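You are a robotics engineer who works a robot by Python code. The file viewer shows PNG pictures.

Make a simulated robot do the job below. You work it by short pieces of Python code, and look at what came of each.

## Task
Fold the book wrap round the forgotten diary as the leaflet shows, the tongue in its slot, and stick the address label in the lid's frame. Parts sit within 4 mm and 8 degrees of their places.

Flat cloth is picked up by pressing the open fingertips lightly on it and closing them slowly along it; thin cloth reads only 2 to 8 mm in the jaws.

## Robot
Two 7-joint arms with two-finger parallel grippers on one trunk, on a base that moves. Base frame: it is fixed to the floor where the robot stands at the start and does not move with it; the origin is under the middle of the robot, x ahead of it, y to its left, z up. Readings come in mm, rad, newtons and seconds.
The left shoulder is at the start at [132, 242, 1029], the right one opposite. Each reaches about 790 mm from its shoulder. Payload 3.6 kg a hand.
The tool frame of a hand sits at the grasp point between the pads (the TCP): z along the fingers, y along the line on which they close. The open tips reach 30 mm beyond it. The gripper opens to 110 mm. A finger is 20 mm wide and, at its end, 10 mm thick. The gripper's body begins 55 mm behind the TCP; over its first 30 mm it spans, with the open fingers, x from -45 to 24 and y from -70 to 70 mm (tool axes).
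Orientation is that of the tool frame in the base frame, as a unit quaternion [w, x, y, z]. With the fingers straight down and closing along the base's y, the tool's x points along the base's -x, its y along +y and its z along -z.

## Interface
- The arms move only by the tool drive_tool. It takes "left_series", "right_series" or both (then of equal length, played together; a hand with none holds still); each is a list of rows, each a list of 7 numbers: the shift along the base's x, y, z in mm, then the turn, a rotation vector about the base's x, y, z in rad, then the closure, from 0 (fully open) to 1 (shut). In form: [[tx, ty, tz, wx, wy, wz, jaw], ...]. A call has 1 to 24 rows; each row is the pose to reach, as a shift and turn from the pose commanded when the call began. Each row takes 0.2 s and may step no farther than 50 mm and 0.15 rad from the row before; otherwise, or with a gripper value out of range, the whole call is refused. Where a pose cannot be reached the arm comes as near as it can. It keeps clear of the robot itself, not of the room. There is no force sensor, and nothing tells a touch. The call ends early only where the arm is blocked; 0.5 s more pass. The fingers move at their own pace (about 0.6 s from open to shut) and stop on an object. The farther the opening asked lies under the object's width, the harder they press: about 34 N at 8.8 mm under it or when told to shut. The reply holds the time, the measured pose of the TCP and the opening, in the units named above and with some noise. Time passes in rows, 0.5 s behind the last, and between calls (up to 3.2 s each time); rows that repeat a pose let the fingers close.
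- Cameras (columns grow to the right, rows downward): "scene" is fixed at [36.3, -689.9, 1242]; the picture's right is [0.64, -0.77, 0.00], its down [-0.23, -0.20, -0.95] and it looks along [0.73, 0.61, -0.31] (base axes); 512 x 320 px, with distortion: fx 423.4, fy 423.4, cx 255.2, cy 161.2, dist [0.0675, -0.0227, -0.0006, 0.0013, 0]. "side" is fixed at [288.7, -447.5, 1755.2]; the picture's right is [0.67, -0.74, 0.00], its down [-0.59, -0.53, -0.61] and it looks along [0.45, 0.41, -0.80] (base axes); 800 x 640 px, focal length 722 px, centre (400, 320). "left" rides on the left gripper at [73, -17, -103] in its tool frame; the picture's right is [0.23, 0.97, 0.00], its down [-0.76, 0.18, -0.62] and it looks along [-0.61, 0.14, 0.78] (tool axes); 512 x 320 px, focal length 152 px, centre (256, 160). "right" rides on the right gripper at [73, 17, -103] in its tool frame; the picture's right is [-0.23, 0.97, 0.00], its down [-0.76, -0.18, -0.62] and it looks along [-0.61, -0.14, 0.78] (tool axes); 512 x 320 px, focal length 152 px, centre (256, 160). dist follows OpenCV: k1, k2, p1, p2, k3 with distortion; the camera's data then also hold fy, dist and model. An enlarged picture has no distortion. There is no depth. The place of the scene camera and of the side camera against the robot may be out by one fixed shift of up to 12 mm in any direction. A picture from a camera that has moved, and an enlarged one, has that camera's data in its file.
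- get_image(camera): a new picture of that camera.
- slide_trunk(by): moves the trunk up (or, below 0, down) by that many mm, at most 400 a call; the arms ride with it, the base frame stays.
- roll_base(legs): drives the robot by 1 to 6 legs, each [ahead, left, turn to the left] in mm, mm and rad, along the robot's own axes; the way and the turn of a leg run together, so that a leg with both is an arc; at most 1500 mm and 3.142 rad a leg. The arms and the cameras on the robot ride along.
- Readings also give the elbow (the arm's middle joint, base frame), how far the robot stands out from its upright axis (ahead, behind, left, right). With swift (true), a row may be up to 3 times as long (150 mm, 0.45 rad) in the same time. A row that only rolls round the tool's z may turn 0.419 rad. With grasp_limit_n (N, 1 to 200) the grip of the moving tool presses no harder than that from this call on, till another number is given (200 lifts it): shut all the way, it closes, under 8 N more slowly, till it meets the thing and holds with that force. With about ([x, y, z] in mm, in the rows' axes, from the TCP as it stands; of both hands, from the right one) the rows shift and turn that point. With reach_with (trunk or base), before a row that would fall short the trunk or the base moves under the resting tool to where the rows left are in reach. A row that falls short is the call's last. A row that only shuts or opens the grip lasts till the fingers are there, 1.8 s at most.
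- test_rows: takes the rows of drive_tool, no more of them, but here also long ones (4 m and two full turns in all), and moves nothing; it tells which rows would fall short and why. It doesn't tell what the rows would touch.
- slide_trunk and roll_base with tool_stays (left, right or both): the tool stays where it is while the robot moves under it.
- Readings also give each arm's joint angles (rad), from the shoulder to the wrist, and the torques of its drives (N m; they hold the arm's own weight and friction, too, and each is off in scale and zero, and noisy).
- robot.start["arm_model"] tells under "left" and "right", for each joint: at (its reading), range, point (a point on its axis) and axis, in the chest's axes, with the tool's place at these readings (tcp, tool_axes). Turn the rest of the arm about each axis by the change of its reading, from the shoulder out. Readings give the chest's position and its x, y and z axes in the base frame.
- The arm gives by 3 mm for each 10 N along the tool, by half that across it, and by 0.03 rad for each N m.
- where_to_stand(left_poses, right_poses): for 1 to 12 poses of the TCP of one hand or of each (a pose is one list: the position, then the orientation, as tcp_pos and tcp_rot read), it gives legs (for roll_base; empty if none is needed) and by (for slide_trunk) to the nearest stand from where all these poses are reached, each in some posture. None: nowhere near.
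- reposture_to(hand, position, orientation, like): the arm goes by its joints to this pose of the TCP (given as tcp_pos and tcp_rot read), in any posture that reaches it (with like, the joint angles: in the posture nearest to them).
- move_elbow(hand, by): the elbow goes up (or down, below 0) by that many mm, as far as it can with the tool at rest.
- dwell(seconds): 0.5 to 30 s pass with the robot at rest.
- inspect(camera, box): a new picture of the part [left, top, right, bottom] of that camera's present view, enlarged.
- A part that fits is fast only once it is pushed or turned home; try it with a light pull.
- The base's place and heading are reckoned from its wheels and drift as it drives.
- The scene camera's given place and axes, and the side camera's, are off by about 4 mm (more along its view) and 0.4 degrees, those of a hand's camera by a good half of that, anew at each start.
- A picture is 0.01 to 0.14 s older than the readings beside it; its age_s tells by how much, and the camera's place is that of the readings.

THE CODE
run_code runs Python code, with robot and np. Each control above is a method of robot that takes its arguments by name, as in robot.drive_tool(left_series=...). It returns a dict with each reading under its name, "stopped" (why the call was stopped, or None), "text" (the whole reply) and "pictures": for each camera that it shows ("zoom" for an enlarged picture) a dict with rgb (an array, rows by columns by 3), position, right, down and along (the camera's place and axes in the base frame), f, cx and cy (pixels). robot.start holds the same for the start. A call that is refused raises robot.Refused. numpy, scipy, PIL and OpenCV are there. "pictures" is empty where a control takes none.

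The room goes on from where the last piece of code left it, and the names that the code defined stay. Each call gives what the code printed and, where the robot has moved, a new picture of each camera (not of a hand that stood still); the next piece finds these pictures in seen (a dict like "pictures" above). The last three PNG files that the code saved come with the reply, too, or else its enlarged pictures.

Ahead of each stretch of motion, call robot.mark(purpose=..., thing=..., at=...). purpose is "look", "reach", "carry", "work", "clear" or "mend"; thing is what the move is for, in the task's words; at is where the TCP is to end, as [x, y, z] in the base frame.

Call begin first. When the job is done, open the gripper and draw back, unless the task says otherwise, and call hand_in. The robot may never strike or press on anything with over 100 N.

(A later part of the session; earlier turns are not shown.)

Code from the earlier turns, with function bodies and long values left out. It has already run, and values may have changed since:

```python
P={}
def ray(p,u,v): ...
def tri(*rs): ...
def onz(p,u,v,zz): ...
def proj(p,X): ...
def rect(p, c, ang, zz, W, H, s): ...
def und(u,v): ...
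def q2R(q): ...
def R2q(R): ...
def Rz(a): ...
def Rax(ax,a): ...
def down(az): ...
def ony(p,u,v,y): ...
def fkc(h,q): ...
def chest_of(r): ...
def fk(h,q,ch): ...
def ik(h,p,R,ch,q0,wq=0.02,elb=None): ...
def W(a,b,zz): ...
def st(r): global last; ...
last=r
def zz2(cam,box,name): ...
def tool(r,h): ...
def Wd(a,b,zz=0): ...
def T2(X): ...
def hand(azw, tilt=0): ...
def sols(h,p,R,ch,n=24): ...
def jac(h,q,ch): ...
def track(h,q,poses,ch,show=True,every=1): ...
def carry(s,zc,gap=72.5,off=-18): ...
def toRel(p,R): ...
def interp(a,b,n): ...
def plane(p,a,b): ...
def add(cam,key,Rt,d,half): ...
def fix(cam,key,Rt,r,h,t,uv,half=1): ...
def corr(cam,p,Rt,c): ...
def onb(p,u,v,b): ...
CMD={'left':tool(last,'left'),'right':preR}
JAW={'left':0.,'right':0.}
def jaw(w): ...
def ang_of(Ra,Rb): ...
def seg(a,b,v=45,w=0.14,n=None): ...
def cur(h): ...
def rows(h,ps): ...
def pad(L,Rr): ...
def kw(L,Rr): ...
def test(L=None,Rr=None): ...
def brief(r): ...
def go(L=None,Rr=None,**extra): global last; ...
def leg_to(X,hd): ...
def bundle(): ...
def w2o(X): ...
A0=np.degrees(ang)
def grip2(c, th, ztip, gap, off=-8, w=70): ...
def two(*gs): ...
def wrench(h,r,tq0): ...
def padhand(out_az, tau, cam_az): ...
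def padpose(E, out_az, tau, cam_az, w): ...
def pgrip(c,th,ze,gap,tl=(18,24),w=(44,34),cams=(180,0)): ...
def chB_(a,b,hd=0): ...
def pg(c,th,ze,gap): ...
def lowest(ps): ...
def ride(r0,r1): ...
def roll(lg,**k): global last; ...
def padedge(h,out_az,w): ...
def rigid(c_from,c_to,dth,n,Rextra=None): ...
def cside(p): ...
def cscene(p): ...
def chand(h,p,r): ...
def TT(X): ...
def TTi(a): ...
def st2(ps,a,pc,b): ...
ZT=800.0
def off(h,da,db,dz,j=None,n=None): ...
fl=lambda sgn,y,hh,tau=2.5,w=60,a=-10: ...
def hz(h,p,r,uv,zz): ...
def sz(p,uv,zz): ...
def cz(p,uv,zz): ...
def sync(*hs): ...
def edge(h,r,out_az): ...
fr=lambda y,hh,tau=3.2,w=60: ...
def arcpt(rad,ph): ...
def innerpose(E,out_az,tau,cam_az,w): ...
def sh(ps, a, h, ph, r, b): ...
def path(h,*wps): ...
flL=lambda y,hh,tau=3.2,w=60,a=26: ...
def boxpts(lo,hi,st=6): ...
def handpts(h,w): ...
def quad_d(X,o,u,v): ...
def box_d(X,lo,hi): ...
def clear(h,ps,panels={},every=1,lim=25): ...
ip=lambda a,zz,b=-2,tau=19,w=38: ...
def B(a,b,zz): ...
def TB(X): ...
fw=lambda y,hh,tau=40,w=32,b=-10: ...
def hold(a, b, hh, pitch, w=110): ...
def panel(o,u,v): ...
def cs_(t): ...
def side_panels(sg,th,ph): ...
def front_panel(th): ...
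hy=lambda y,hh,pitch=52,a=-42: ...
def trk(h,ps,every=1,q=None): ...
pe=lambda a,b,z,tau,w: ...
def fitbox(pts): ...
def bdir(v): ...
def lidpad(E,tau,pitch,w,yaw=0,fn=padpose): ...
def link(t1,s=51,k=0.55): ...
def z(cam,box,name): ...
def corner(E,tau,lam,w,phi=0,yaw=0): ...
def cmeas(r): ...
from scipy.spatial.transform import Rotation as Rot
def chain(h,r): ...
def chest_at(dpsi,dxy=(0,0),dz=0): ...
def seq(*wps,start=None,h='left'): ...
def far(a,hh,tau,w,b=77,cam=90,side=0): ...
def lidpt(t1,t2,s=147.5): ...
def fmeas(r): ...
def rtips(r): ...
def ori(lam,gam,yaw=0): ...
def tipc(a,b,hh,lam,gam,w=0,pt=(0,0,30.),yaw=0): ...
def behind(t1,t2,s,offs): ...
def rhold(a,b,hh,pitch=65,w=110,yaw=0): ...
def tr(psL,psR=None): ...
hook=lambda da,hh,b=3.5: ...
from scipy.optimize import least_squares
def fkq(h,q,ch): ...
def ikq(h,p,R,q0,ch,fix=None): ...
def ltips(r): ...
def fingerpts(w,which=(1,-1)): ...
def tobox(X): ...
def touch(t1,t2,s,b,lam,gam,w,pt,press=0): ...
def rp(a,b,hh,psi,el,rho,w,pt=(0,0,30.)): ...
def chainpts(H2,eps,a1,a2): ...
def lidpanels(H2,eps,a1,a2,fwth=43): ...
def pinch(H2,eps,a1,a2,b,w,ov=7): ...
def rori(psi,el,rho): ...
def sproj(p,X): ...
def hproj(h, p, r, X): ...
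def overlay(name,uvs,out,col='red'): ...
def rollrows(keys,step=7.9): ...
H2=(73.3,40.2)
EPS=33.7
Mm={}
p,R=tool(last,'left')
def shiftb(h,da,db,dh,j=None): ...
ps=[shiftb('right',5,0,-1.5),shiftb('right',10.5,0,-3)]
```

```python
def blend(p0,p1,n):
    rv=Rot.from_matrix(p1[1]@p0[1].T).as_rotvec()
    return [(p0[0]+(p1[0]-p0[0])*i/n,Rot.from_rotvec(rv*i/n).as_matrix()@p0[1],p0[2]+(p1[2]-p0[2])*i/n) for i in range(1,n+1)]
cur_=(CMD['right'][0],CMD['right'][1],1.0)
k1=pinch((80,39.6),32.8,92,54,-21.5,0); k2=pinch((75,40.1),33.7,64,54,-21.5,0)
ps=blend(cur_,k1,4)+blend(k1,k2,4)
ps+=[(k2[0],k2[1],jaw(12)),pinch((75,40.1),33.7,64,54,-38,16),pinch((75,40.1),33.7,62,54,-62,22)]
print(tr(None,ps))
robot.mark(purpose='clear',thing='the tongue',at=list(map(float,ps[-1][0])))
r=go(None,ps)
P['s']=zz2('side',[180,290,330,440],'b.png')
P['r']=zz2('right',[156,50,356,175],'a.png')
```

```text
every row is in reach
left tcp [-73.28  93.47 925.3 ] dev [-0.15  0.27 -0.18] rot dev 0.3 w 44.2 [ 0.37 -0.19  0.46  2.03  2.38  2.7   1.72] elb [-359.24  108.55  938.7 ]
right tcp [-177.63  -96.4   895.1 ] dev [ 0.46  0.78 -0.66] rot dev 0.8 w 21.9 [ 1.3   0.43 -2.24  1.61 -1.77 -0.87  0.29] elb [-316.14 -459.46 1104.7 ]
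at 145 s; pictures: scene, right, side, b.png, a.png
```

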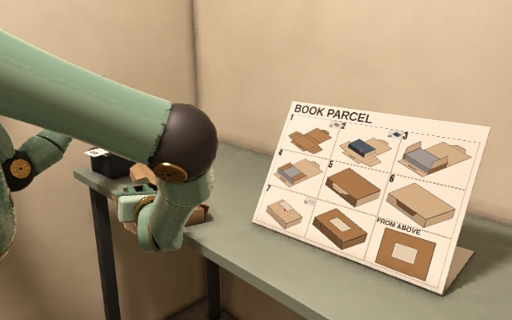

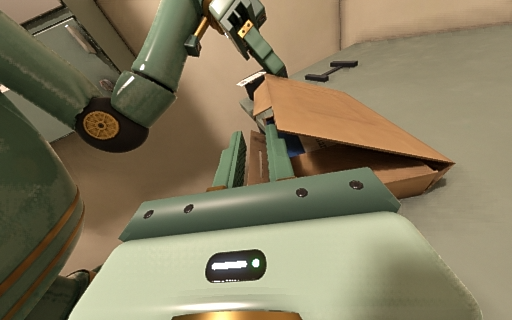

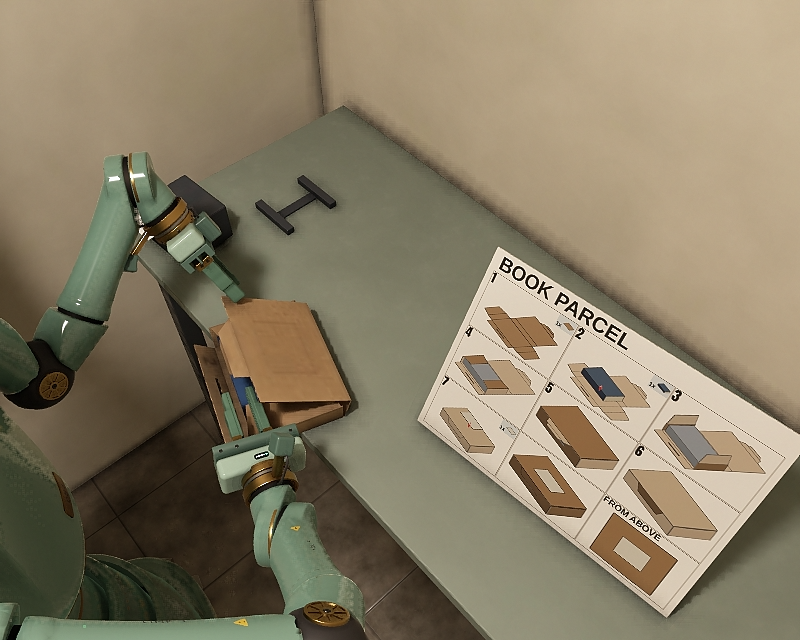

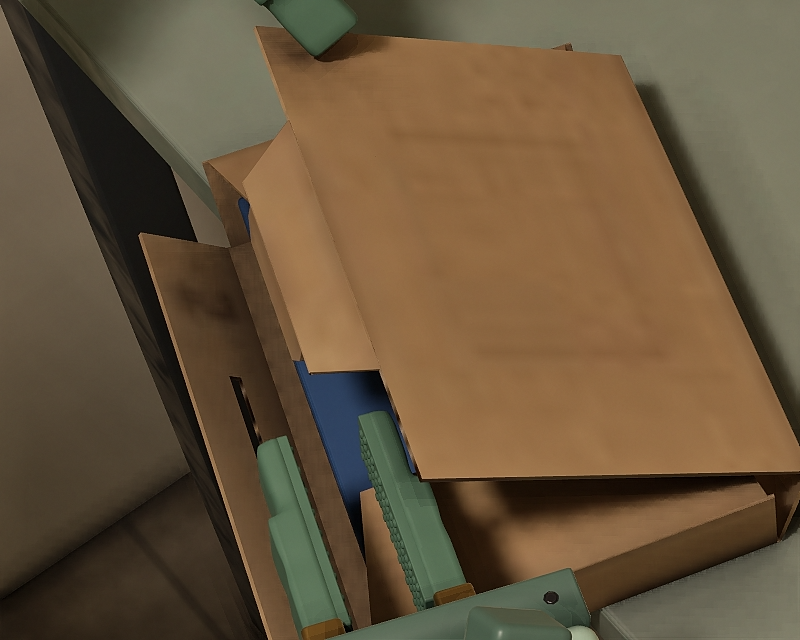

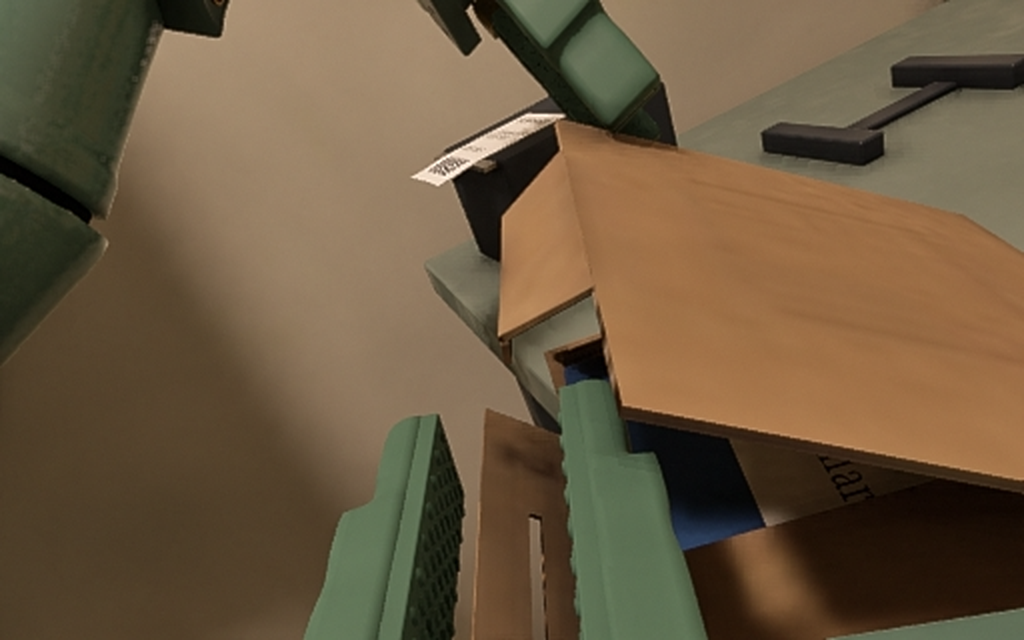

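```python
Mm={}
for n,a_,b_ in [('kneeR',(309,372),(499,339)),('rootR',(379,370),(593,289)),('kneeL',(243,180),(503,215)),('rootL',(290,121),(562,151)),('FL',(257,26),(557,121)),('FR',(421,478),(623,406)),('H2L',(622,56),(962,214)),('fwL',(139,234),(486,409)),('slotL',(230,377),(529,516))]:
    o=sh(P['s'],a_,'right',P['r'],last,b_); Mm[n]=o[0]; print(n,o[1],TB(o[0]))
for n,uv,zz_ in [('baseFL',(230,247),801.7),('baseRR',(780,541),800.8),('LwallF',(203,162),837),('LwallR',(569,45),837),('RwallR',(773,495),837.5)]: print(n,TB(sz(P['s'],uv,zz_)))
P['r2']=zz2('right',[226,100,286,137],'a.png')
P['s2']=zz2('side',[205,325,265,385],'b.png')
```

```text
kneeR 1.5 [-66.04 -42.11 909.29]
rootR 1.2 [-45.21 -55.54 917.14]
kneeL 1.3 [-64.79  41.4  909.9 ]
rootL 1.4 [-43.79  53.85 916.9 ]
FL 1.4 [-42.77  99.51 916.32]
FR 1.4 [-45.06 -99.75 917.44]
H2L 1.2 [ 83.59  99.19 836.99]
fwL 0.9 [-104.53   99.25  826.22]
slotL 1.6 [-91.3   33.23 813.98]
baseFL [-74.69  99.21 801.7 ]
baseRR [  68.66 -101.48  800.8 ]
LwallF [-73.72 113.64 837.  ]
LwallR [ 67.94 111.61 837.  ]
RwallR [  67.38 -104.1   837.5 ]
at 145 s; pictures: a.png, b.png
```

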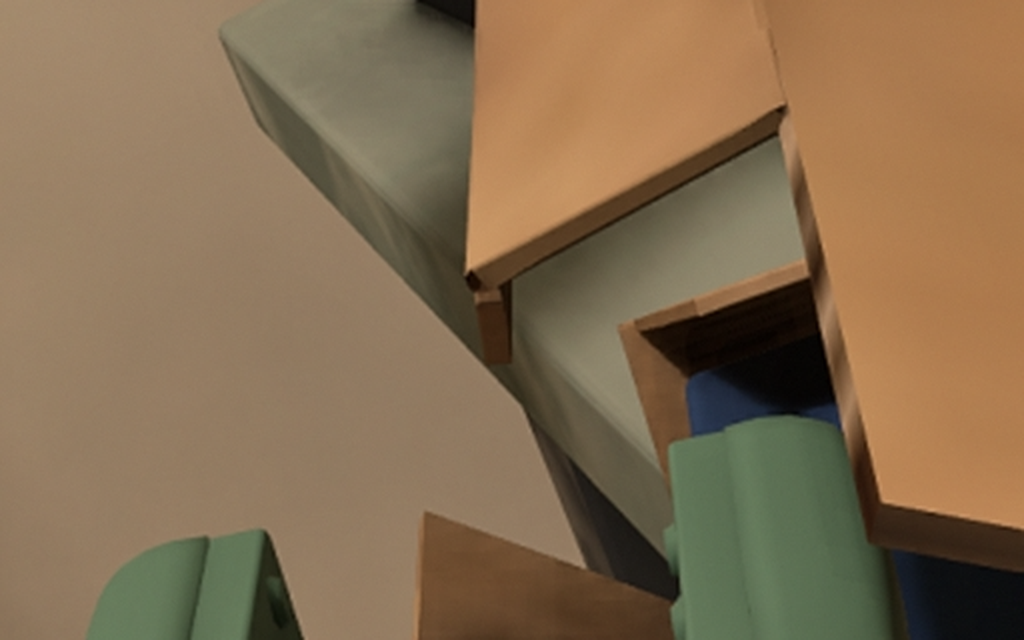

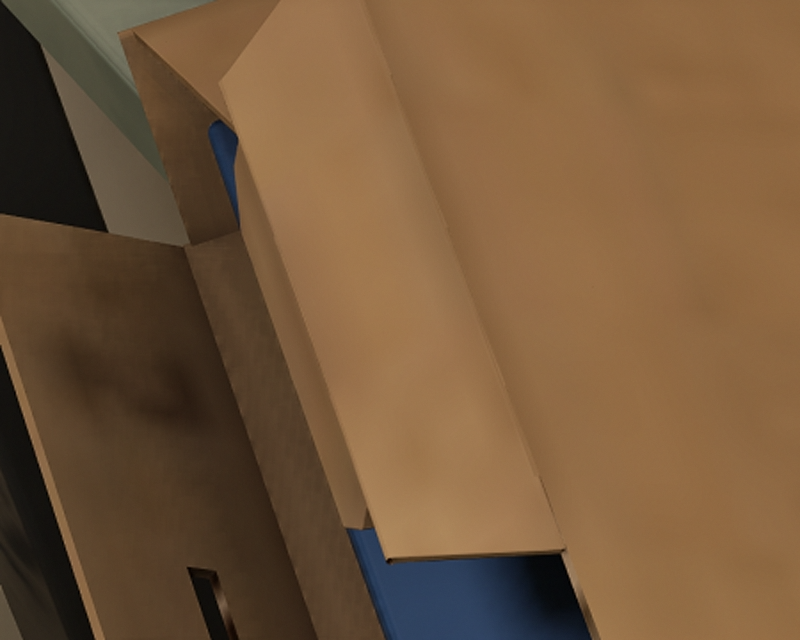

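```python
o=sh(P['s2'],(347,527),'right',P['r2'],last,(497,362)); print('tip end',o[1],TB(o[0]))
o=sh(P['s2'],(388,560),'right',P['r2'],last,(470,278)); print('knee',o[1],TB(o[0]))
o=sh(P['s2'],(564,551),'right',P['r2'],last,(783,108)); print('root',o[1],TB(o[0]))
pts=[(sz(P['s'],(230,247),801.7),(-72.0,99.6)),(sz(P['s'],(780,541),800.8),(72.3,-100.3)),(sz(P['s2'],(188,247),801.7),(-72.0,99.6))]
BC,BY=fitbox(pts); BY=float(BY); print(BC,BY)
for n in ('FL','FR','H2L','fwL','kneeR'): print(n,TB(Mm[n]))
def lori(lam,gam,yaw): return Rax(np.array([0,0,1.]),yaw)@ori(lam,gam)
Rl=CMD['left'][1]
s_=least_squares(lambda v:Rot.from_matrix(lori(*v)@Rl.T).as_rotvec(),[30,22,10]); print(s_.x)
p,R=tool(last,'left'); print(tobox(np.array([p+R@np.array([10,-22,30.])])), tobox(np.array([CMD['left'][0]+Rl@np.array([10,-22,30.])])))
```

```text
tip end 1.2 [-68.94 -26.99 897.09]
knee 1.4 [-65.84 -43.03 909.78]
root 1.4 [-44.94 -55.93 917.6 ]
res [[-0.2, -0.2], [0.0, -0.0], [0.2, 0.2]]
[-86.64 -31.49] -18.538124751476364
FL [-39.99 100.26 916.32]
FR [-41.45 -99.01 917.44]
H2L [ 86.37 100.47 836.99]
fwL [-101.75   99.75  826.22]
kneeR [-62.67 -41.46 909.29]
[30.  22.  10.2]
[[-24.44  88.59 107.64]] [[-24.41  88.36 107.85]]
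at 145 s; pictures: none, as the robot has not moved
```

```python
def lon(H2_,eps,s,b,R,w,press=0):
    # inner pad's near corner on the lid's top at distance s from the rear crease
    e=np.radians(eps); a_=H2_[0]-s*np.cos(e); h_=H2_[1]+s*np.sin(e)-press
    return W(*B(a_,b,ZT+h_))-R@np.array([10,-w/2,30.]),R,jaw(w)
def lfing(p):
    w=110*(1-p[2]); return np.round(tobox(np.array([p[0]+p[1]@np.array([x,y,30.]) for x,y in ((10,-w/2),(10,w/2),(-10,w/2),(10,w/2+10))])),1).tolist()
H2c=(86.4,38.6)
A_=[lon(H2c,31,112,80,lori(28,22,-8),50),lon(H2c,29,92,68,lori(26,23,-30),62),lon(H2c,26,72,58,lori(24,24,-52),76),lon(H2c,19,60,52,lori(22,25,-70),88)]
for p_ in A_: print(lfing(p_))
psL=path('left',*A_); print(len(psL),tr(psL,None)); trk('left',psL,3)
def allp(H2_,eps,a1=51,a2=57,fwth=43):
    pn=lidpanels(H2_,eps,a1,a2,fwth); pn['side']=[panel((-62,-55,848),(124,0,0),(0,-49,-11)),panel((-62,66,851),(124,0,0),(0,47,-14)),panel((-71,100,801),(142,0,0),(0,13,36)),panel((-71,-100,801),(142,0,0),(0,-4,36))]
    pn['back']=[panel((73,-100,801),(H2_[0]-73,0,H2_[1]-1),(0,200,0))]; return pn
for p_,e_ in zip(psL,np.interp(np.arange(len(psL)),[0,2,5,8,11],[31.4,31,29,26,19])): clear('left',[p_],allp(H2c,e_),lim=20)
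```

```text
[[-9.6, 80.0, 96.3], [5.2, 122.5, 74.5], [23.6, 119.9, 82.0], [8.2, 131.0, 70.2]]
[[5.9, 68.0, 83.2], [43.0, 110.9, 58.2], [58.9, 101.7, 66.0], [49.0, 117.9, 54.1]]
[[21.7, 58.0, 70.2], [84.1, 90.8, 41.9], [95.4, 76.4, 50.1], [92.4, 95.2, 38.2]]
[[29.7, 52.0, 58.1], [111.1, 66.8, 28.3], [117.3, 49.8, 36.7], [120.4, 68.5, 24.9]]
12 every row is in reach
l 0 err 0.0 [ 0.39 -0.13  0.41  1.95  2.41  2.72  1.66] elb [-348.67  120.55  940.91] wr [-102.81  193.85 1075.07]
l 3 err 0.0 [ 0.49 -0.01  0.29  1.71  2.52  2.72  1.48] elb [-312.43  148.16  952.77] wr [ -47.29  178.93 1064.91]
l 6 err 0.0 [0.64 0.06 0.15 1.39 2.63 2.67 1.24] elb [-268.77  158.07  978.73] wr [  11.11  148.46 1052.19]
l 9 err 0.0 [0.82 0.07 0.03 1.04 2.7  2.56 0.99] elb [-227.21  148.02 1015.98] wr [  58.59  108.29 1039.81]
l 11 err 0.0 [ 0.94  0.04 -0.01  0.79  2.73  2.46  0.84] elb [-205.12  133.89 1044.19] wr [  79.42   81.72 1032.29]
0 [-65.69  88.16 921.56] f-/lid 1
0 [-58.25  83.12 917.63] f-/lid 0
0 [-50.81  78.08 913.71] f-/lid 0
0 [-42.55  70.48 908.95] f+/lid 16 f-/lid 0
0 [-34.29  62.87 904.18] f+/lid 12 f-/lid 0
0 [-26.03  55.26 899.42] f+/lid 8 f+/side 18 f-/lid 0
0 [-18.01  46.24 894.66] f+/lid 3 f+/side 11 f+/back 20 f-/lid 0
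0 [-10.    37.22 889.91] f+/lid 0 f+/side 10 f+/back 9 f-/lid 0
0 [ -1.98  28.2  885.15] f+/lid 2 f+/back 2 f-/lid 0
0 [  2.06  20.61 880.98] f+/lid 7 f+/back 7 f-/lid 0 f-/side 19
0 [  6.1   13.02 876.8 ] f+/lid 17 f+/back 17 f-/lid 0 f-/side 17
0 [ 10.14   5.43 872.63] f-/lid 0 f-/side 16
at 145 s; pictures: scene, side
```

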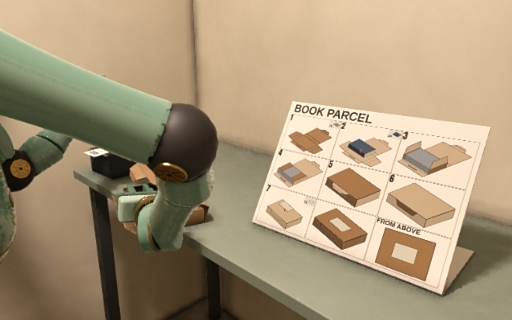

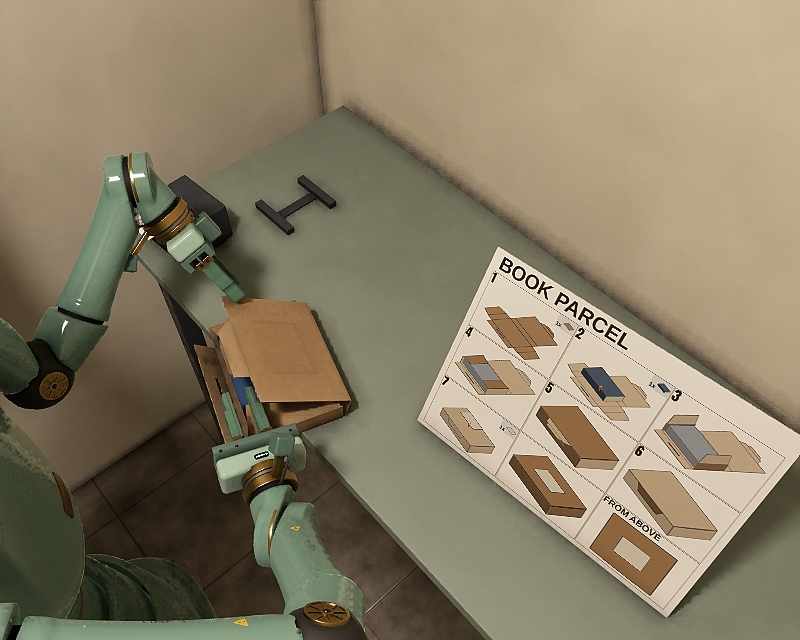

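```python
A_=[lon(H2c,31,114,80,lori(26,22,-8),58),lon(H2c,30,98,72,lori(23,23,-30),82),lon(H2c,28,84,63,lori(22,24,-52),100),lon(H2c,24,78,58,lori(24,25,-64),98),lon(H2c,18.5,76,56,lori(25.5,25,-70),94)]
for p_ in A_: print(lfing(p_))
psL=path('left',*A_); print(len(psL),tr(psL,None))
for p_ in psL:
    c_=lfing(p_)[0]; e_=np.degrees(np.arctan2(c_[2]-H2c[1],H2c[0]-c_[0])); print(round(e_),end=' '); clear('left',[p_],allp(H2c,e_),lim=14)
def rfin(a,b,hh,psi,el,w=110):
    # upper tip edge (middle of the finger's thickness) of the finger on the robot's right; camera on top
    R=rori(psi,el,-180); return W(*B(a,b,ZT+hh))-R@np.array([10,w/2+5,30.]),R,jaw(w)
t_=rfin(-104,-60,20,16,50); print(np.round(tobox(np.array([t_[0]+t_[1]@np.array([x,y,30.]) for x,y in ((10,60),(10,-60),(-10,60))])),1))
psR=path('right',rp(-112,-66,82,66,16,-176,50),rp(-136,-30,45,36,38,-180,96),t_)
print(len(psR),tr(None,psR)); trk('right',psR,3)
clear('right',psR,allp(H2c,25),lim=18)
```

```text
[[-11.3, 80.0, 97.3], [5.4, 130.3, 73.7], [23.7, 127.7, 81.2], [8.2, 139.0, 69.7]]
[[1.5, 72.0, 87.6], [50.1, 131.1, 58.1], [66.1, 121.9, 65.9], [56.0, 138.3, 54.5]]
[[12.2, 63.0, 78.0], [94.7, 108.1, 43.8], [105.9, 93.7, 51.9], [102.9, 112.6, 40.4]]
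[[15.1, 58.0, 70.3], [103.0, 82.1, 34.2], [110.9, 65.8, 42.7], [112.0, 84.6, 30.5]]
[[14.3, 56.0, 62.7], [99.9, 68.9, 26.0], [106.1, 51.9, 34.5], [109.0, 70.3, 22.1]]
12 every row is in reach
32 0 [-65.72  89.23 921.75] f-/lid 0
31 0 [-58.31  85.25 918.01] f-/lid 0
31 0 [-50.9   81.28 914.27] f-/lid 0
31 0 [-41.31  76.03 910.24] f-/lid 0
31 0 [-31.73  70.78 906.21] f-/lid 0
30 0 [-22.14  65.53 902.18] f-/lid 0
29 0 [-14.39  56.49 898.25] f-/lid 0
29 0 [ -6.65  47.45 894.33] f-/lid 0
28 0 [  1.1   38.41 890.4 ] f+/lid 13 f+/back 13 f-/lid 0
26 0 [  2.25  29.32 885.87] f+/lid 13 f+/back 13 f-/lid 0
24 0 [  3.4   20.23 881.33] f-/lid 0
18 0 [  0.22  12.29 873.14] f-/lid 0
[[-104.   -60.    20. ]
 [-137.1   55.4   20. ]
 [-118.7  -64.2    7.1]]
12 right hand would fall short: row 8, 9, 10, 11, 12 (row 8: the arm would meet the robot's body; short by 13.0 mm and 0.14 rad; another posture of the arm reaches the last pose; with reach_with the robot looks for a place from which the rows are in reach)
r 0 err 0.0 [ 1.24  0.5  -2.17  1.75 -1.61 -0.72 -0.02] elb [-331.16 -476.96 1096.15] wr [-269.59 -265.73  908.04]
r 3 err 0.0 [ 1.08  0.53 -2.07  2.06 -0.6  -0.89 -1.06] elb [-358.36 -478.46 1061.09] wr [-356.83 -214.33  942.64]
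r 6 err 0.0 [ 0.91  0.32 -1.91  2.07  0.01 -1.42 -1.23] elb [-359.77 -414.96 1012.08] wr [-384.65 -130.01  967.59]
r 9 err 0.0 [ 0.66  0.08 -1.68  1.89  0.32 -1.86 -1.2 ] elb [-392.3  -330.06  963.54] wr [-379.89  -41.42  981.63]
r 11 err 0.0 [ 0.54 -0.09 -1.52  1.67  0.41 -2.01 -1.12] elb [-411.39 -270.32  953.11] wr [-350.66   11.22  982.14]
0 [-191.9   -92.82  894.39] f+/lid 3 f+/flap 15
1 [-205.7   -88.45  893.02] f+/lid 14
2 [-219.51  -84.08  891.64] 
3 [-233.31  -79.71  890.27] 
4 [-236.19  -68.53  884.91] 
5 [-239.06  -57.34  879.55] 
6 [-241.93  -46.16  874.19] 
7 [-244.8   -34.98  868.83] f+/fw 15
8 [-247.68  -23.79  863.47] f+/fw 11
9 [-241.31  -13.92  854.5 ] f+/fw 6
10 [-234.95   -4.05  845.53] f+/fw 1
11 [-228.59    5.82  836.55] f+/fw 6
at 145 s; pictures: scene, side
```

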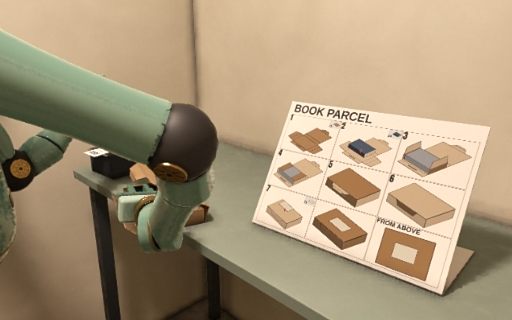

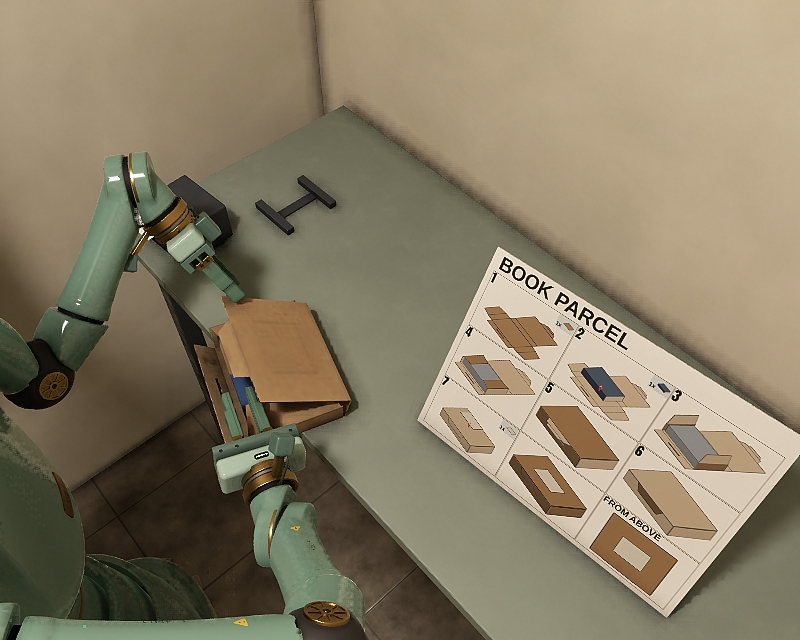

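```python
for psi,el,w_ in ((40,52,80),(32,56,90),(26,58,100)):
    t_=rfin(-106,-62,19,psi,el,w_)
    psR=path('right',rp(-112,-66,78,76,24,-176,40),rp(-132,-52,42,psi+14,el-6,-180,w_-16),t_)
    print(psi,el,len(psR),tr(None,psR)); trk('right',psR,20)
    clear('right',psR[-4:],allp(H2c,20),lim=14)
```

```text
40 52 10 right hand would fall short: row 10 (row 10: the arm would meet the robot's body; short by 19.0 mm and 0.14 rad; another posture of the arm reaches the last pose; with reach_with the robot looks for a place from which the rows are in reach)
r 0 err 0.0 [ 1.29  0.48 -2.21  1.74 -1.65 -0.69  0.04] elb [-322.81 -475.   1107.97] wr [-260.37 -268.96  914.46]
r 9 err 0.0 [ 1.17  0.02 -2.06  1.93  0.72 -1.64 -0.96] elb [-286.34 -335.53 1068.8 ] wr [-356.77  -67.16  986.25]
0 [-241.12  -58.58  870.24] 
1 [-245.3   -50.92  863.58] f+/fw 8
2 [-246.57  -37.63  850.03] f+/fw 2
3 [-247.84  -24.34  836.48] f+/fw 6
32 56 11 right hand would fall short: row 9, 10, 11 (row 9: the arm would meet the robot's body; short by 5.0 mm and 0.07 rad; another posture of the arm reaches the last pose; with reach_with the robot looks for a place from which the rows are in reach)
r 0 err 0.0 [ 1.29  0.48 -2.21  1.74 -1.65 -0.69  0.04] elb [-322.81 -475.   1107.97] wr [-260.37 -268.96  914.46]
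r 10 err 0.0 [ 1.14 -0.04 -1.99  1.85  0.88 -1.76 -0.88] elb [-288.21 -314.15 1062.67] wr [-346.28  -38.54  995.86]
0 [-242.06  -54.49  870.03] f+/fw 13
1 [-245.44  -47.72  864.98] f+/fw 8
2 [-244.16  -30.75  851.63] f+/fw 2
3 [-242.87  -13.78  838.28] f+/fw 6
26 58 12 right hand would fall short: row 10, 11, 12 (row 10: the arm would meet the robot's body; short by 8.0 mm and 0.122 rad; another posture of the arm reaches the last pose; with reach_with the robot looks for a place from which the rows are in reach)
r 0 err 0.0 [ 1.29  0.48 -2.21  1.74 -1.65 -0.69  0.04] elb [-322.81 -475.   1107.97] wr [-260.37 -268.96  914.46]
r 11 err 0.0 [ 1.1  -0.08 -1.92  1.78  0.96 -1.84 -0.83] elb [-293.93 -299.39 1053.53] wr [-338.05  -18.29 1000.32]
0 [-242.69  -51.58  869.73] f+/fw 12
1 [-245.52  -45.59  865.64] f+/fw 9
2 [-241.84  -25.4   852.39] f+/fw 2
3 [-238.17   -5.21  839.14] f+/fw 7
at 145 s; pictures: scene, side
```

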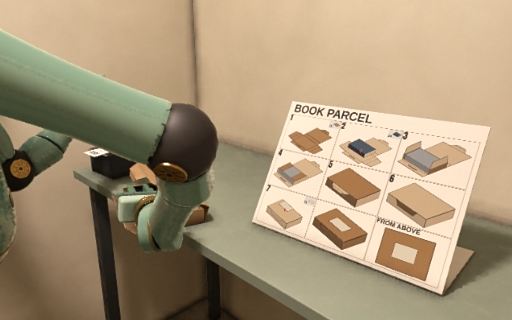

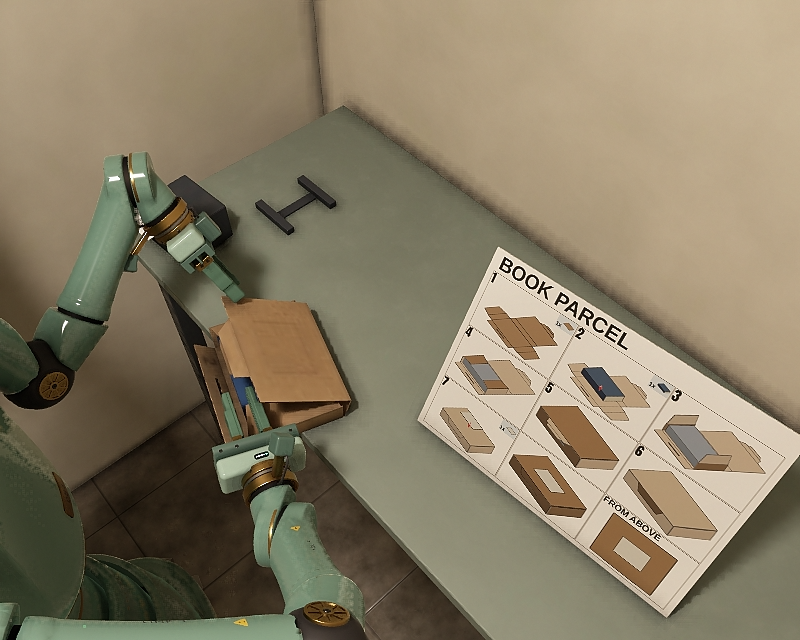

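```python
A_[-1]=lon(H2c,18,79,56,lori(25.5,25,-70),94)
psL=path('left',*A_)
def rcor(a,b,hh,psi,el,w):
    R=rori(psi,el,-180); return W(*B(a,b,ZT+hh))-R@np.array([10,w/2+10,30.]),R,jaw(w)
t_=rcor(-108,-58,31,72,14,30)
psR=path('right',rp(-100,-72,84,86,3,-174,24),rp(-128,-60,48,77,10,-178,28),t_)
print(len(psL),len(psR),tr(psL,psR+[psR[-1]]*(len(psL)-len(psR)))); trk('right',psR,20)
clear('right',psR,allp(H2c,30),lim=16)
print(lfing(psL[-1]))
```

```text
12 4 every row is in reach
r 0 err 0.0 [ 1.21  0.51 -2.2   1.76 -1.65 -0.77 -0.03] elb [-338.08 -480.12 1089.37] wr [-288.57 -270.93  895.5 ]
r 3 err 0.0 [ 0.95  0.46 -2.07  1.81 -1.   -0.74 -0.9 ] elb [-371.81 -455.93 1027.63] wr [-356.12 -210.76  874.51]
0 [-215.83  -95.64  885.57] 
1 [-229.18  -84.25  869.39] 
2 [-242.53  -72.87  853.21] f+/fw 11
3 [-246.34  -62.59  828.55] f+/fw 7
[[11.3, 56.0, 63.0], [96.8, 68.9, 26.3], [103.0, 51.9, 34.8], [105.9, 70.3, 22.4]]
at 145 s; pictures: scene, side
```

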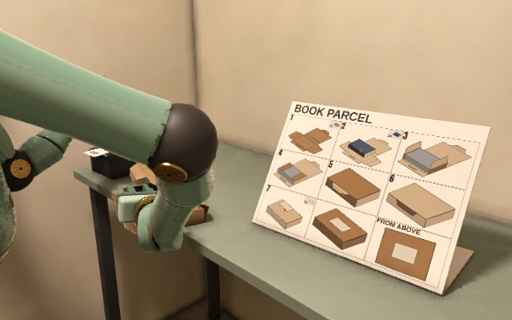

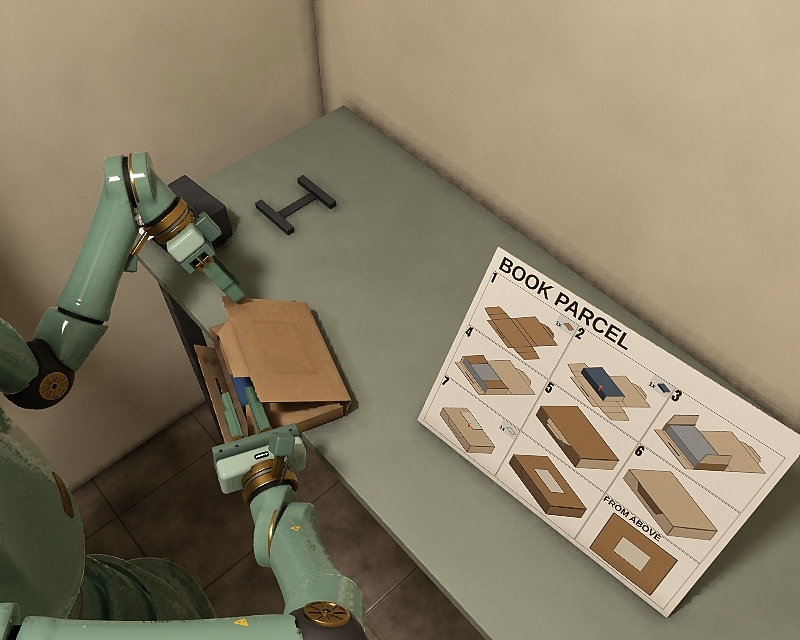

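```python
psR=path('right',(*rp(-100,-72,84,86,3,-174,24),2),(*rp(-128,-60,48,77,10,-178,28),4),(*t_,4))
robot.mark(purpose='work',thing="the book wrap's lid",at=list(map(float,psL[-1][0])))
r=go(psL,psR)
P['s']=zz2('side',[180,260,400,470],'b.png')
P['c']=zz2('scene',[90,130,250,250],'c.png')
P['l']=zz2('left',[0,0,512,320],'a.png')
print(lfing((*tool(last,'left'),jaw(last['left_grip_width']))),last['left_joint torques'])
```

```text
left tcp [ -3.71  12.71 872.3 ] dev [-1.03 -0.55 -1.14] rot dev 0.4 w 94.2 [0.93 0.03 0.03 0.81 2.58 2.62 0.7 ] elb [-211.5   131.67 1040.8 ]
right tcp [-246.36  -61.89  827.1 ] dev [-0.02  0.71 -1.45] rot dev 0.4 w 29.7 [ 0.96  0.45 -2.09  1.81 -0.98 -0.77 -0.91] elb [-368.78 -453.51 1028.7 ]
[[10.3, 55.4, 62.0], [96.0, 68.2, 25.1], [102.1, 51.1, 33.4], [105.1, 69.6, 21.1]] [16.75, -0.62, -0.58, 3.15, 0.23, 0.35, 0.08]
at 148 s; pictures: scene, right, left, side, b.png, c.png, a.png
```

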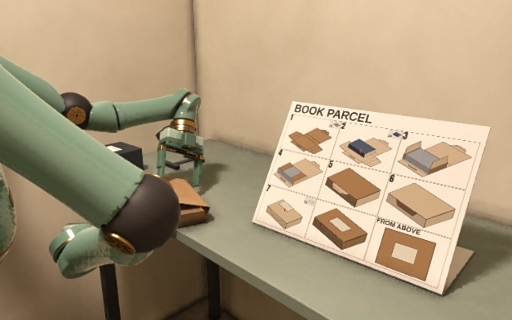

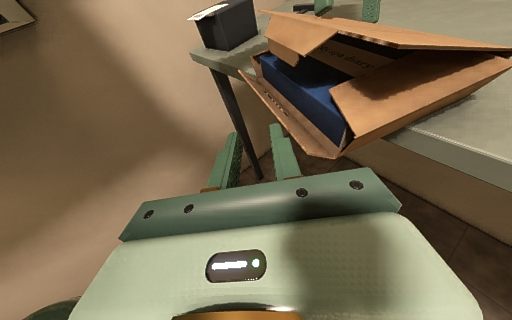

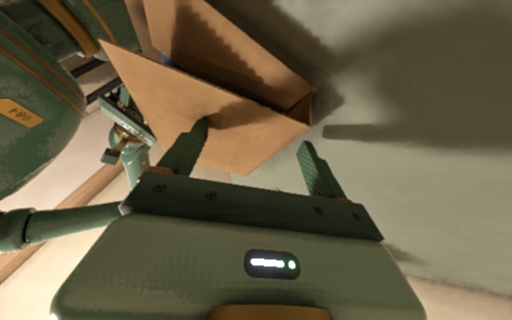

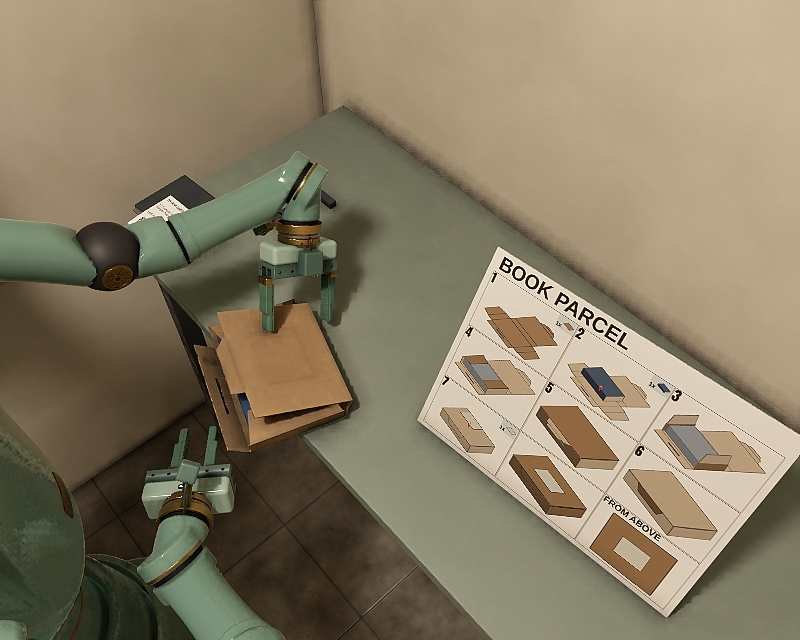

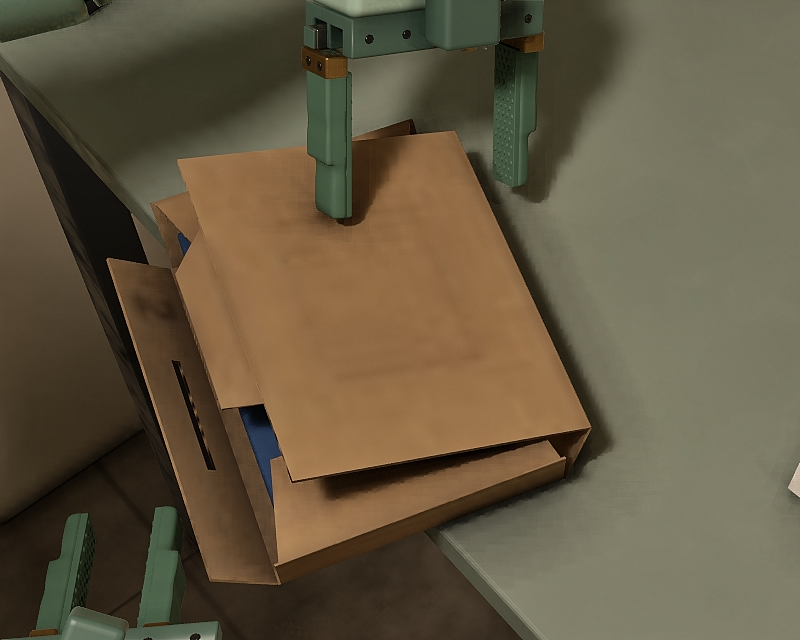

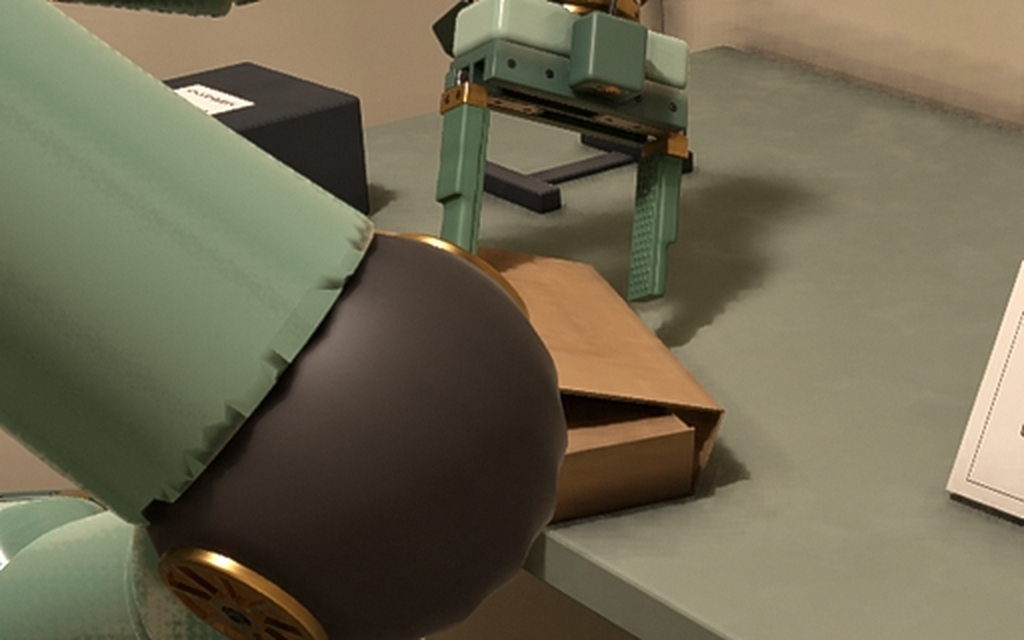

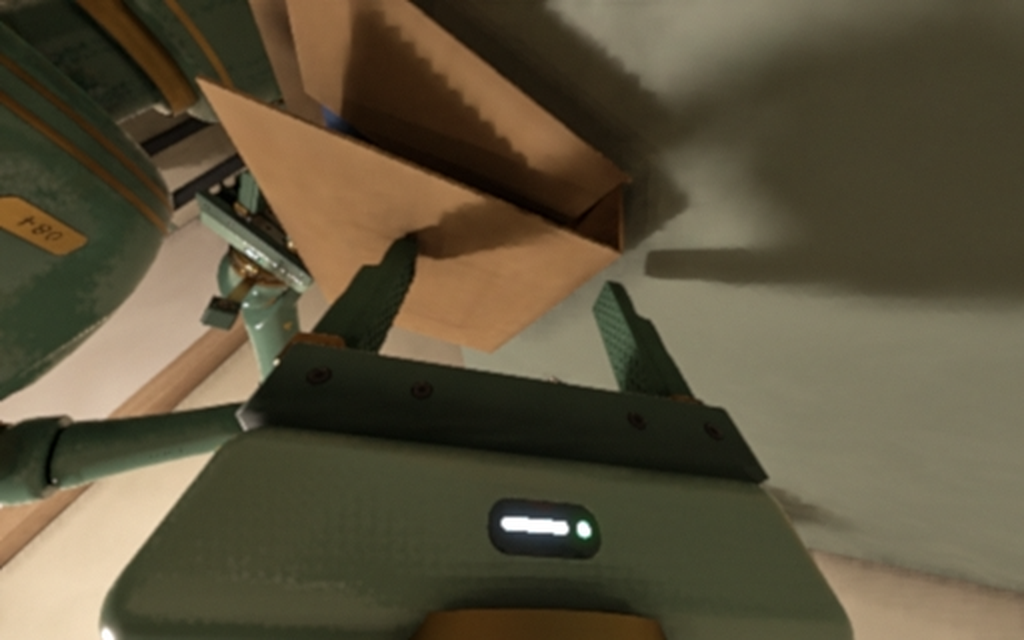

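```python
print(BC,BY,A0)
print({k:last[k] for k in last if k not in ('pictures','text')})
P['s']=zz2('side',[180,260,400,470],'a.png')
P['c']=zz2('scene',[130,130,330,280],'b.png')
```

```text
[-86.64 -31.49] -18.538124751476364 -5.637186765445386
{'stopped': None, 'time': 147.8, 'left_tcp_pos': [710.1, 129.5, 872.3], 'left_tcp_rot': [-0.017, 0.731, 0.613, -0.3], 'left_grip_width': 94.2, 'left_joint angles': [0.929, 0.033, 0.026, 0.808, 2.58, 2.623, 0.7], 'left_joint torques': [16.75, -0.62, -0.58, 3.15, 0.23, 0.35, 0.08], 'left_elbow': [515.0, 268.3, 1040.8], 'right_tcp_pos': [461.3, 79.1, 827.1], 'right_tcp_rot': [-0.247, 0.722, 0.319, 0.562], 'right_grip_width': 29.7, 'right_joint angles': [0.962, 0.454, -2.087, 1.813, -0.976, -0.766, -0.906], 'right_joint torques': [8.72, -0.73, 5.2, 2.8, -0.53, -0.66, 0.11], 'right_elbow': [301.0, -298.6, 1028.7], "left joints allow a turn about the tool's z of": [3.84, -2.618], "right joints allow a turn about the tool's z of": [6.283, -2.443], 'trunk travel left (down, up)': [-349.0, 414.0], 'robot x, y, heading': [151.3, 124.0, -0.3], 'stands out': [657.0, 307.0, 320.0, 427.0], 'chest position': [188.0, 108.3, 1233.6], 'chest axes': [[0.9487, -0.2974, -0.1078], [0.2991, 0.9542, -0.0001], [0.1029, -0.0321, 0.9942]]}
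at 148 s; pictures: a.png, b.png
```

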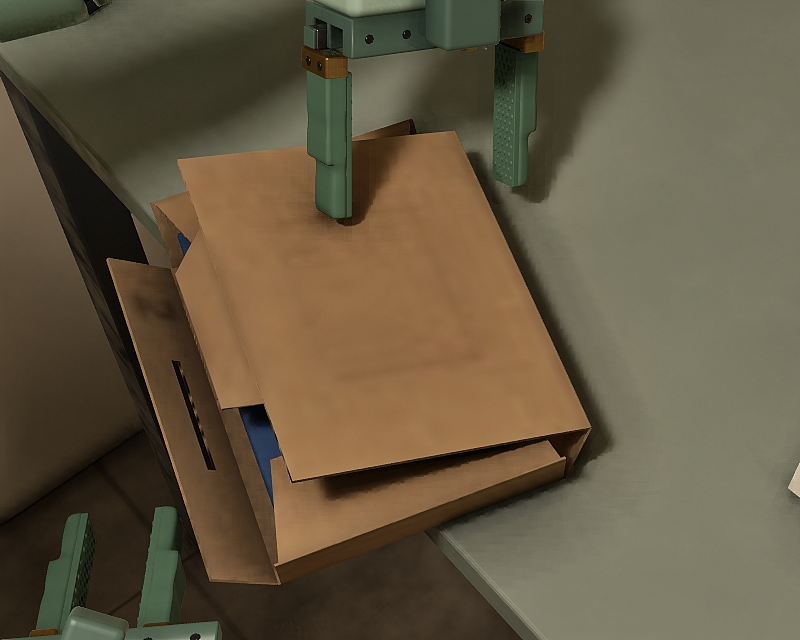

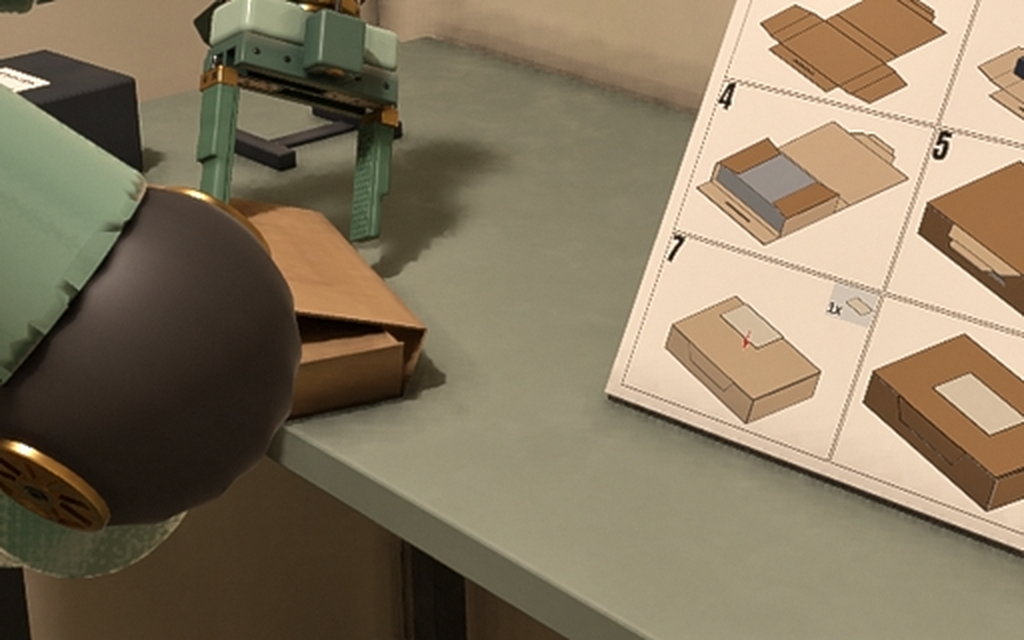

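```python
P['lf']=zz2('scene',[250,110,450,270],'a.png')
P['lf2']=zz2('scene',[300,140,400,210],'b.png')
```

```text
at 148 s; pictures: a.png, b.png
```

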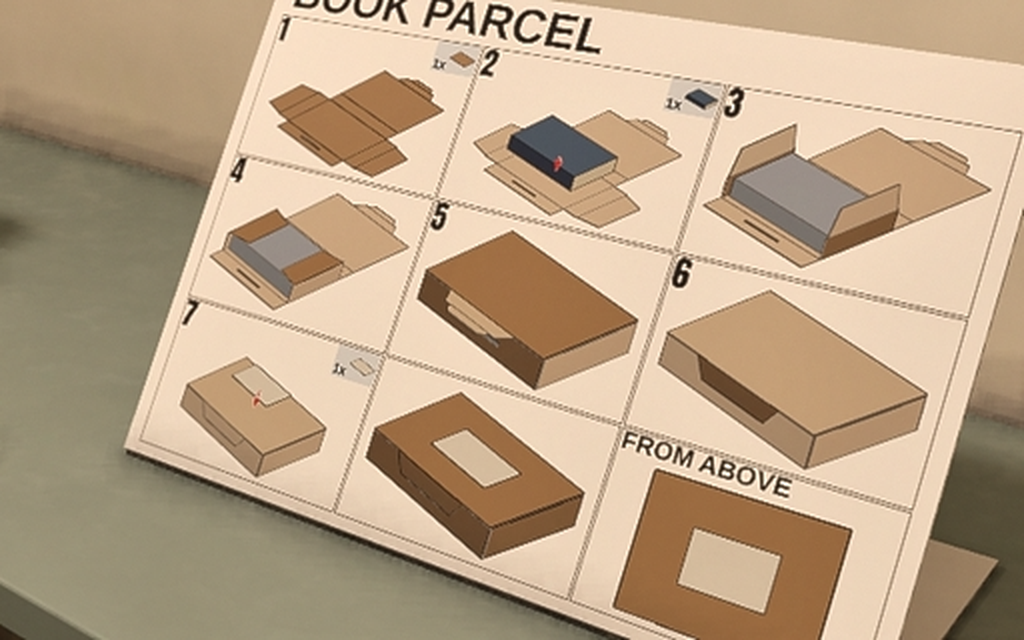

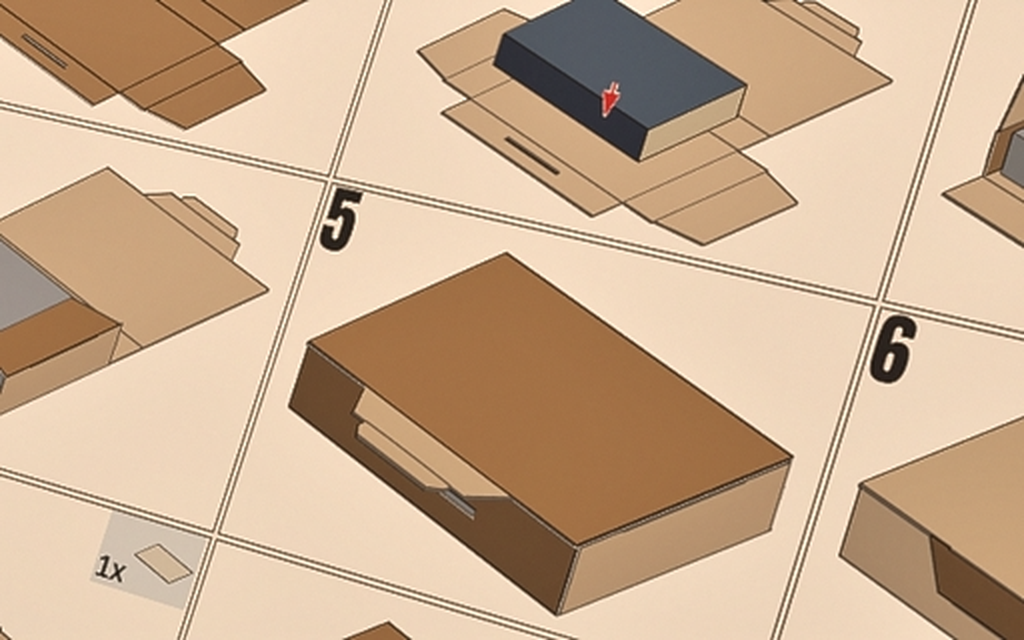

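```python
def intable(f,*a,**k):
    global BC,BY
    sv=(BC.copy(),BY); BC=np.array([0.,0.]); BY=0.
    try: return f(*a,**k)
    finally: BC,BY=sv
def rcT(a,b,hh,az,el,w): return intable(rcor,a,b,hh,az,el,w)
az0=72+BY
print(T2(CMD['right'][0]+CMD['right'][1]@np.array([10,25,30.])))
p0=(CMD['right'][0],CMD['right'][1],JAW['right'])
p1=rcT(-176,-62.5,33,az0,14,30); p2=rcT(-153,-67,33,az0-2,14,30)
ps=blend(p0,p1,4)+blend(p1,p2,3)
print(tr(None,ps))
trk('right',ps,3)
p3=rcT(-126,-80,33,45,14,30)
ps2=ps+blend(p2,p3,3)
print(tr(None,ps2))
for el in (14,20):
    ps3=ps2+seq(rcT(-124,-88,33,25,el,70),rcT(-123,-96,33,0,el,110),start=p3)
    print(len(ps3),tr(None,ps3))
```

```text
[-207.48  -52.15  831.  ]
every row is in reach
r 0 err 0.0 [ 0.98  0.45 -2.08  1.8  -1.   -0.74 -0.87] elb [-366.25 -455.61 1032.46] wr [-348.25 -213.35  875.01]
r 3 err 0.0 [ 1.01  0.46 -2.07  1.75 -1.05 -0.69 -0.8 ] elb [-358.98 -457.06 1040.67] wr [-324.64 -221.12  876.51]
r 6 err 0.0 [ 1.02  0.44 -2.04  1.71 -1.04 -0.68 -0.78] elb [-354.29 -452.99 1042.17] wr [-307.09 -220.33  876.51]
every row is in reach
17 every row is in reach
17 every row is in reach
at 148 s; pictures: scene, side
```

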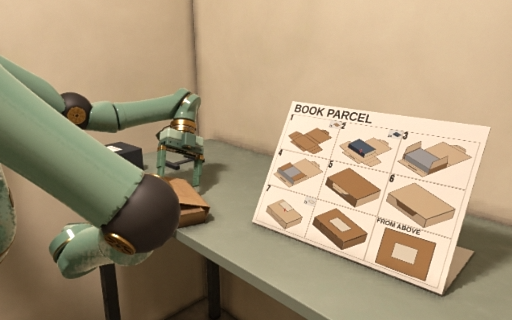

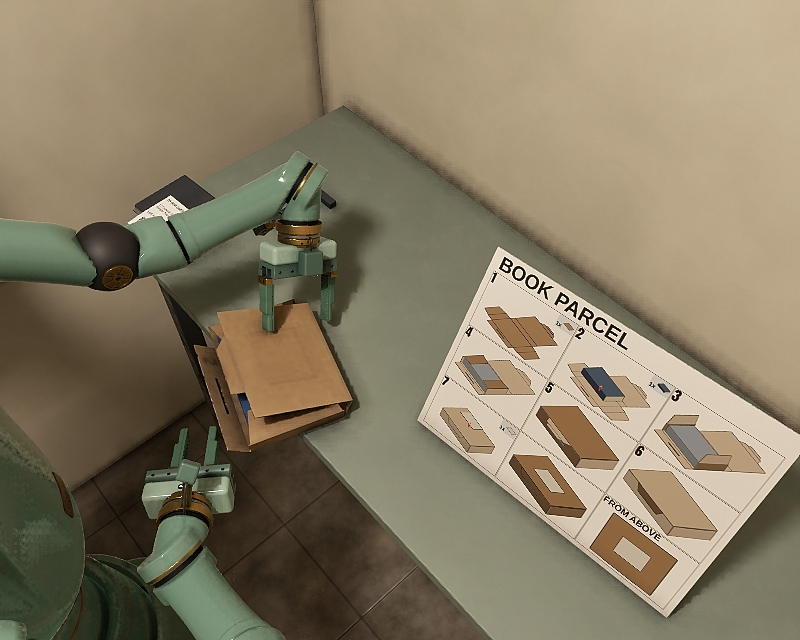

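```python
robot.mark(purpose='work',thing='front wall of the book wrap',at=[float(v) for v in p2[0]])
r=go(None,ps)
P['s']=zz2('side',[180,260,400,470],'a.png')
P['r']=zz2('right',[128,80,384,240],'b.png')
P['l']=zz2('left',[128,60,384,220],'c.png')
```

```text
left tcp [ -3.52  12.83 872.7 ] dev [-0.84 -0.43 -0.74] rot dev 0.3 w 94.2 [0.93 0.03 0.03 0.81 2.58 2.62 0.7 ] elb [-211.5   131.67 1040.8 ]
right tcp [-192.93  -75.81  834.2 ] dev [-0.73  0.28  3.65] rot dev 0.7 w 29.3 [ 1.01  0.45 -2.03  1.72 -1.01 -0.68 -0.83] elb [-357.24 -455.38 1041.8 ]
at 150 s; pictures: scene, right, side, a.png, b.png, c.png
```

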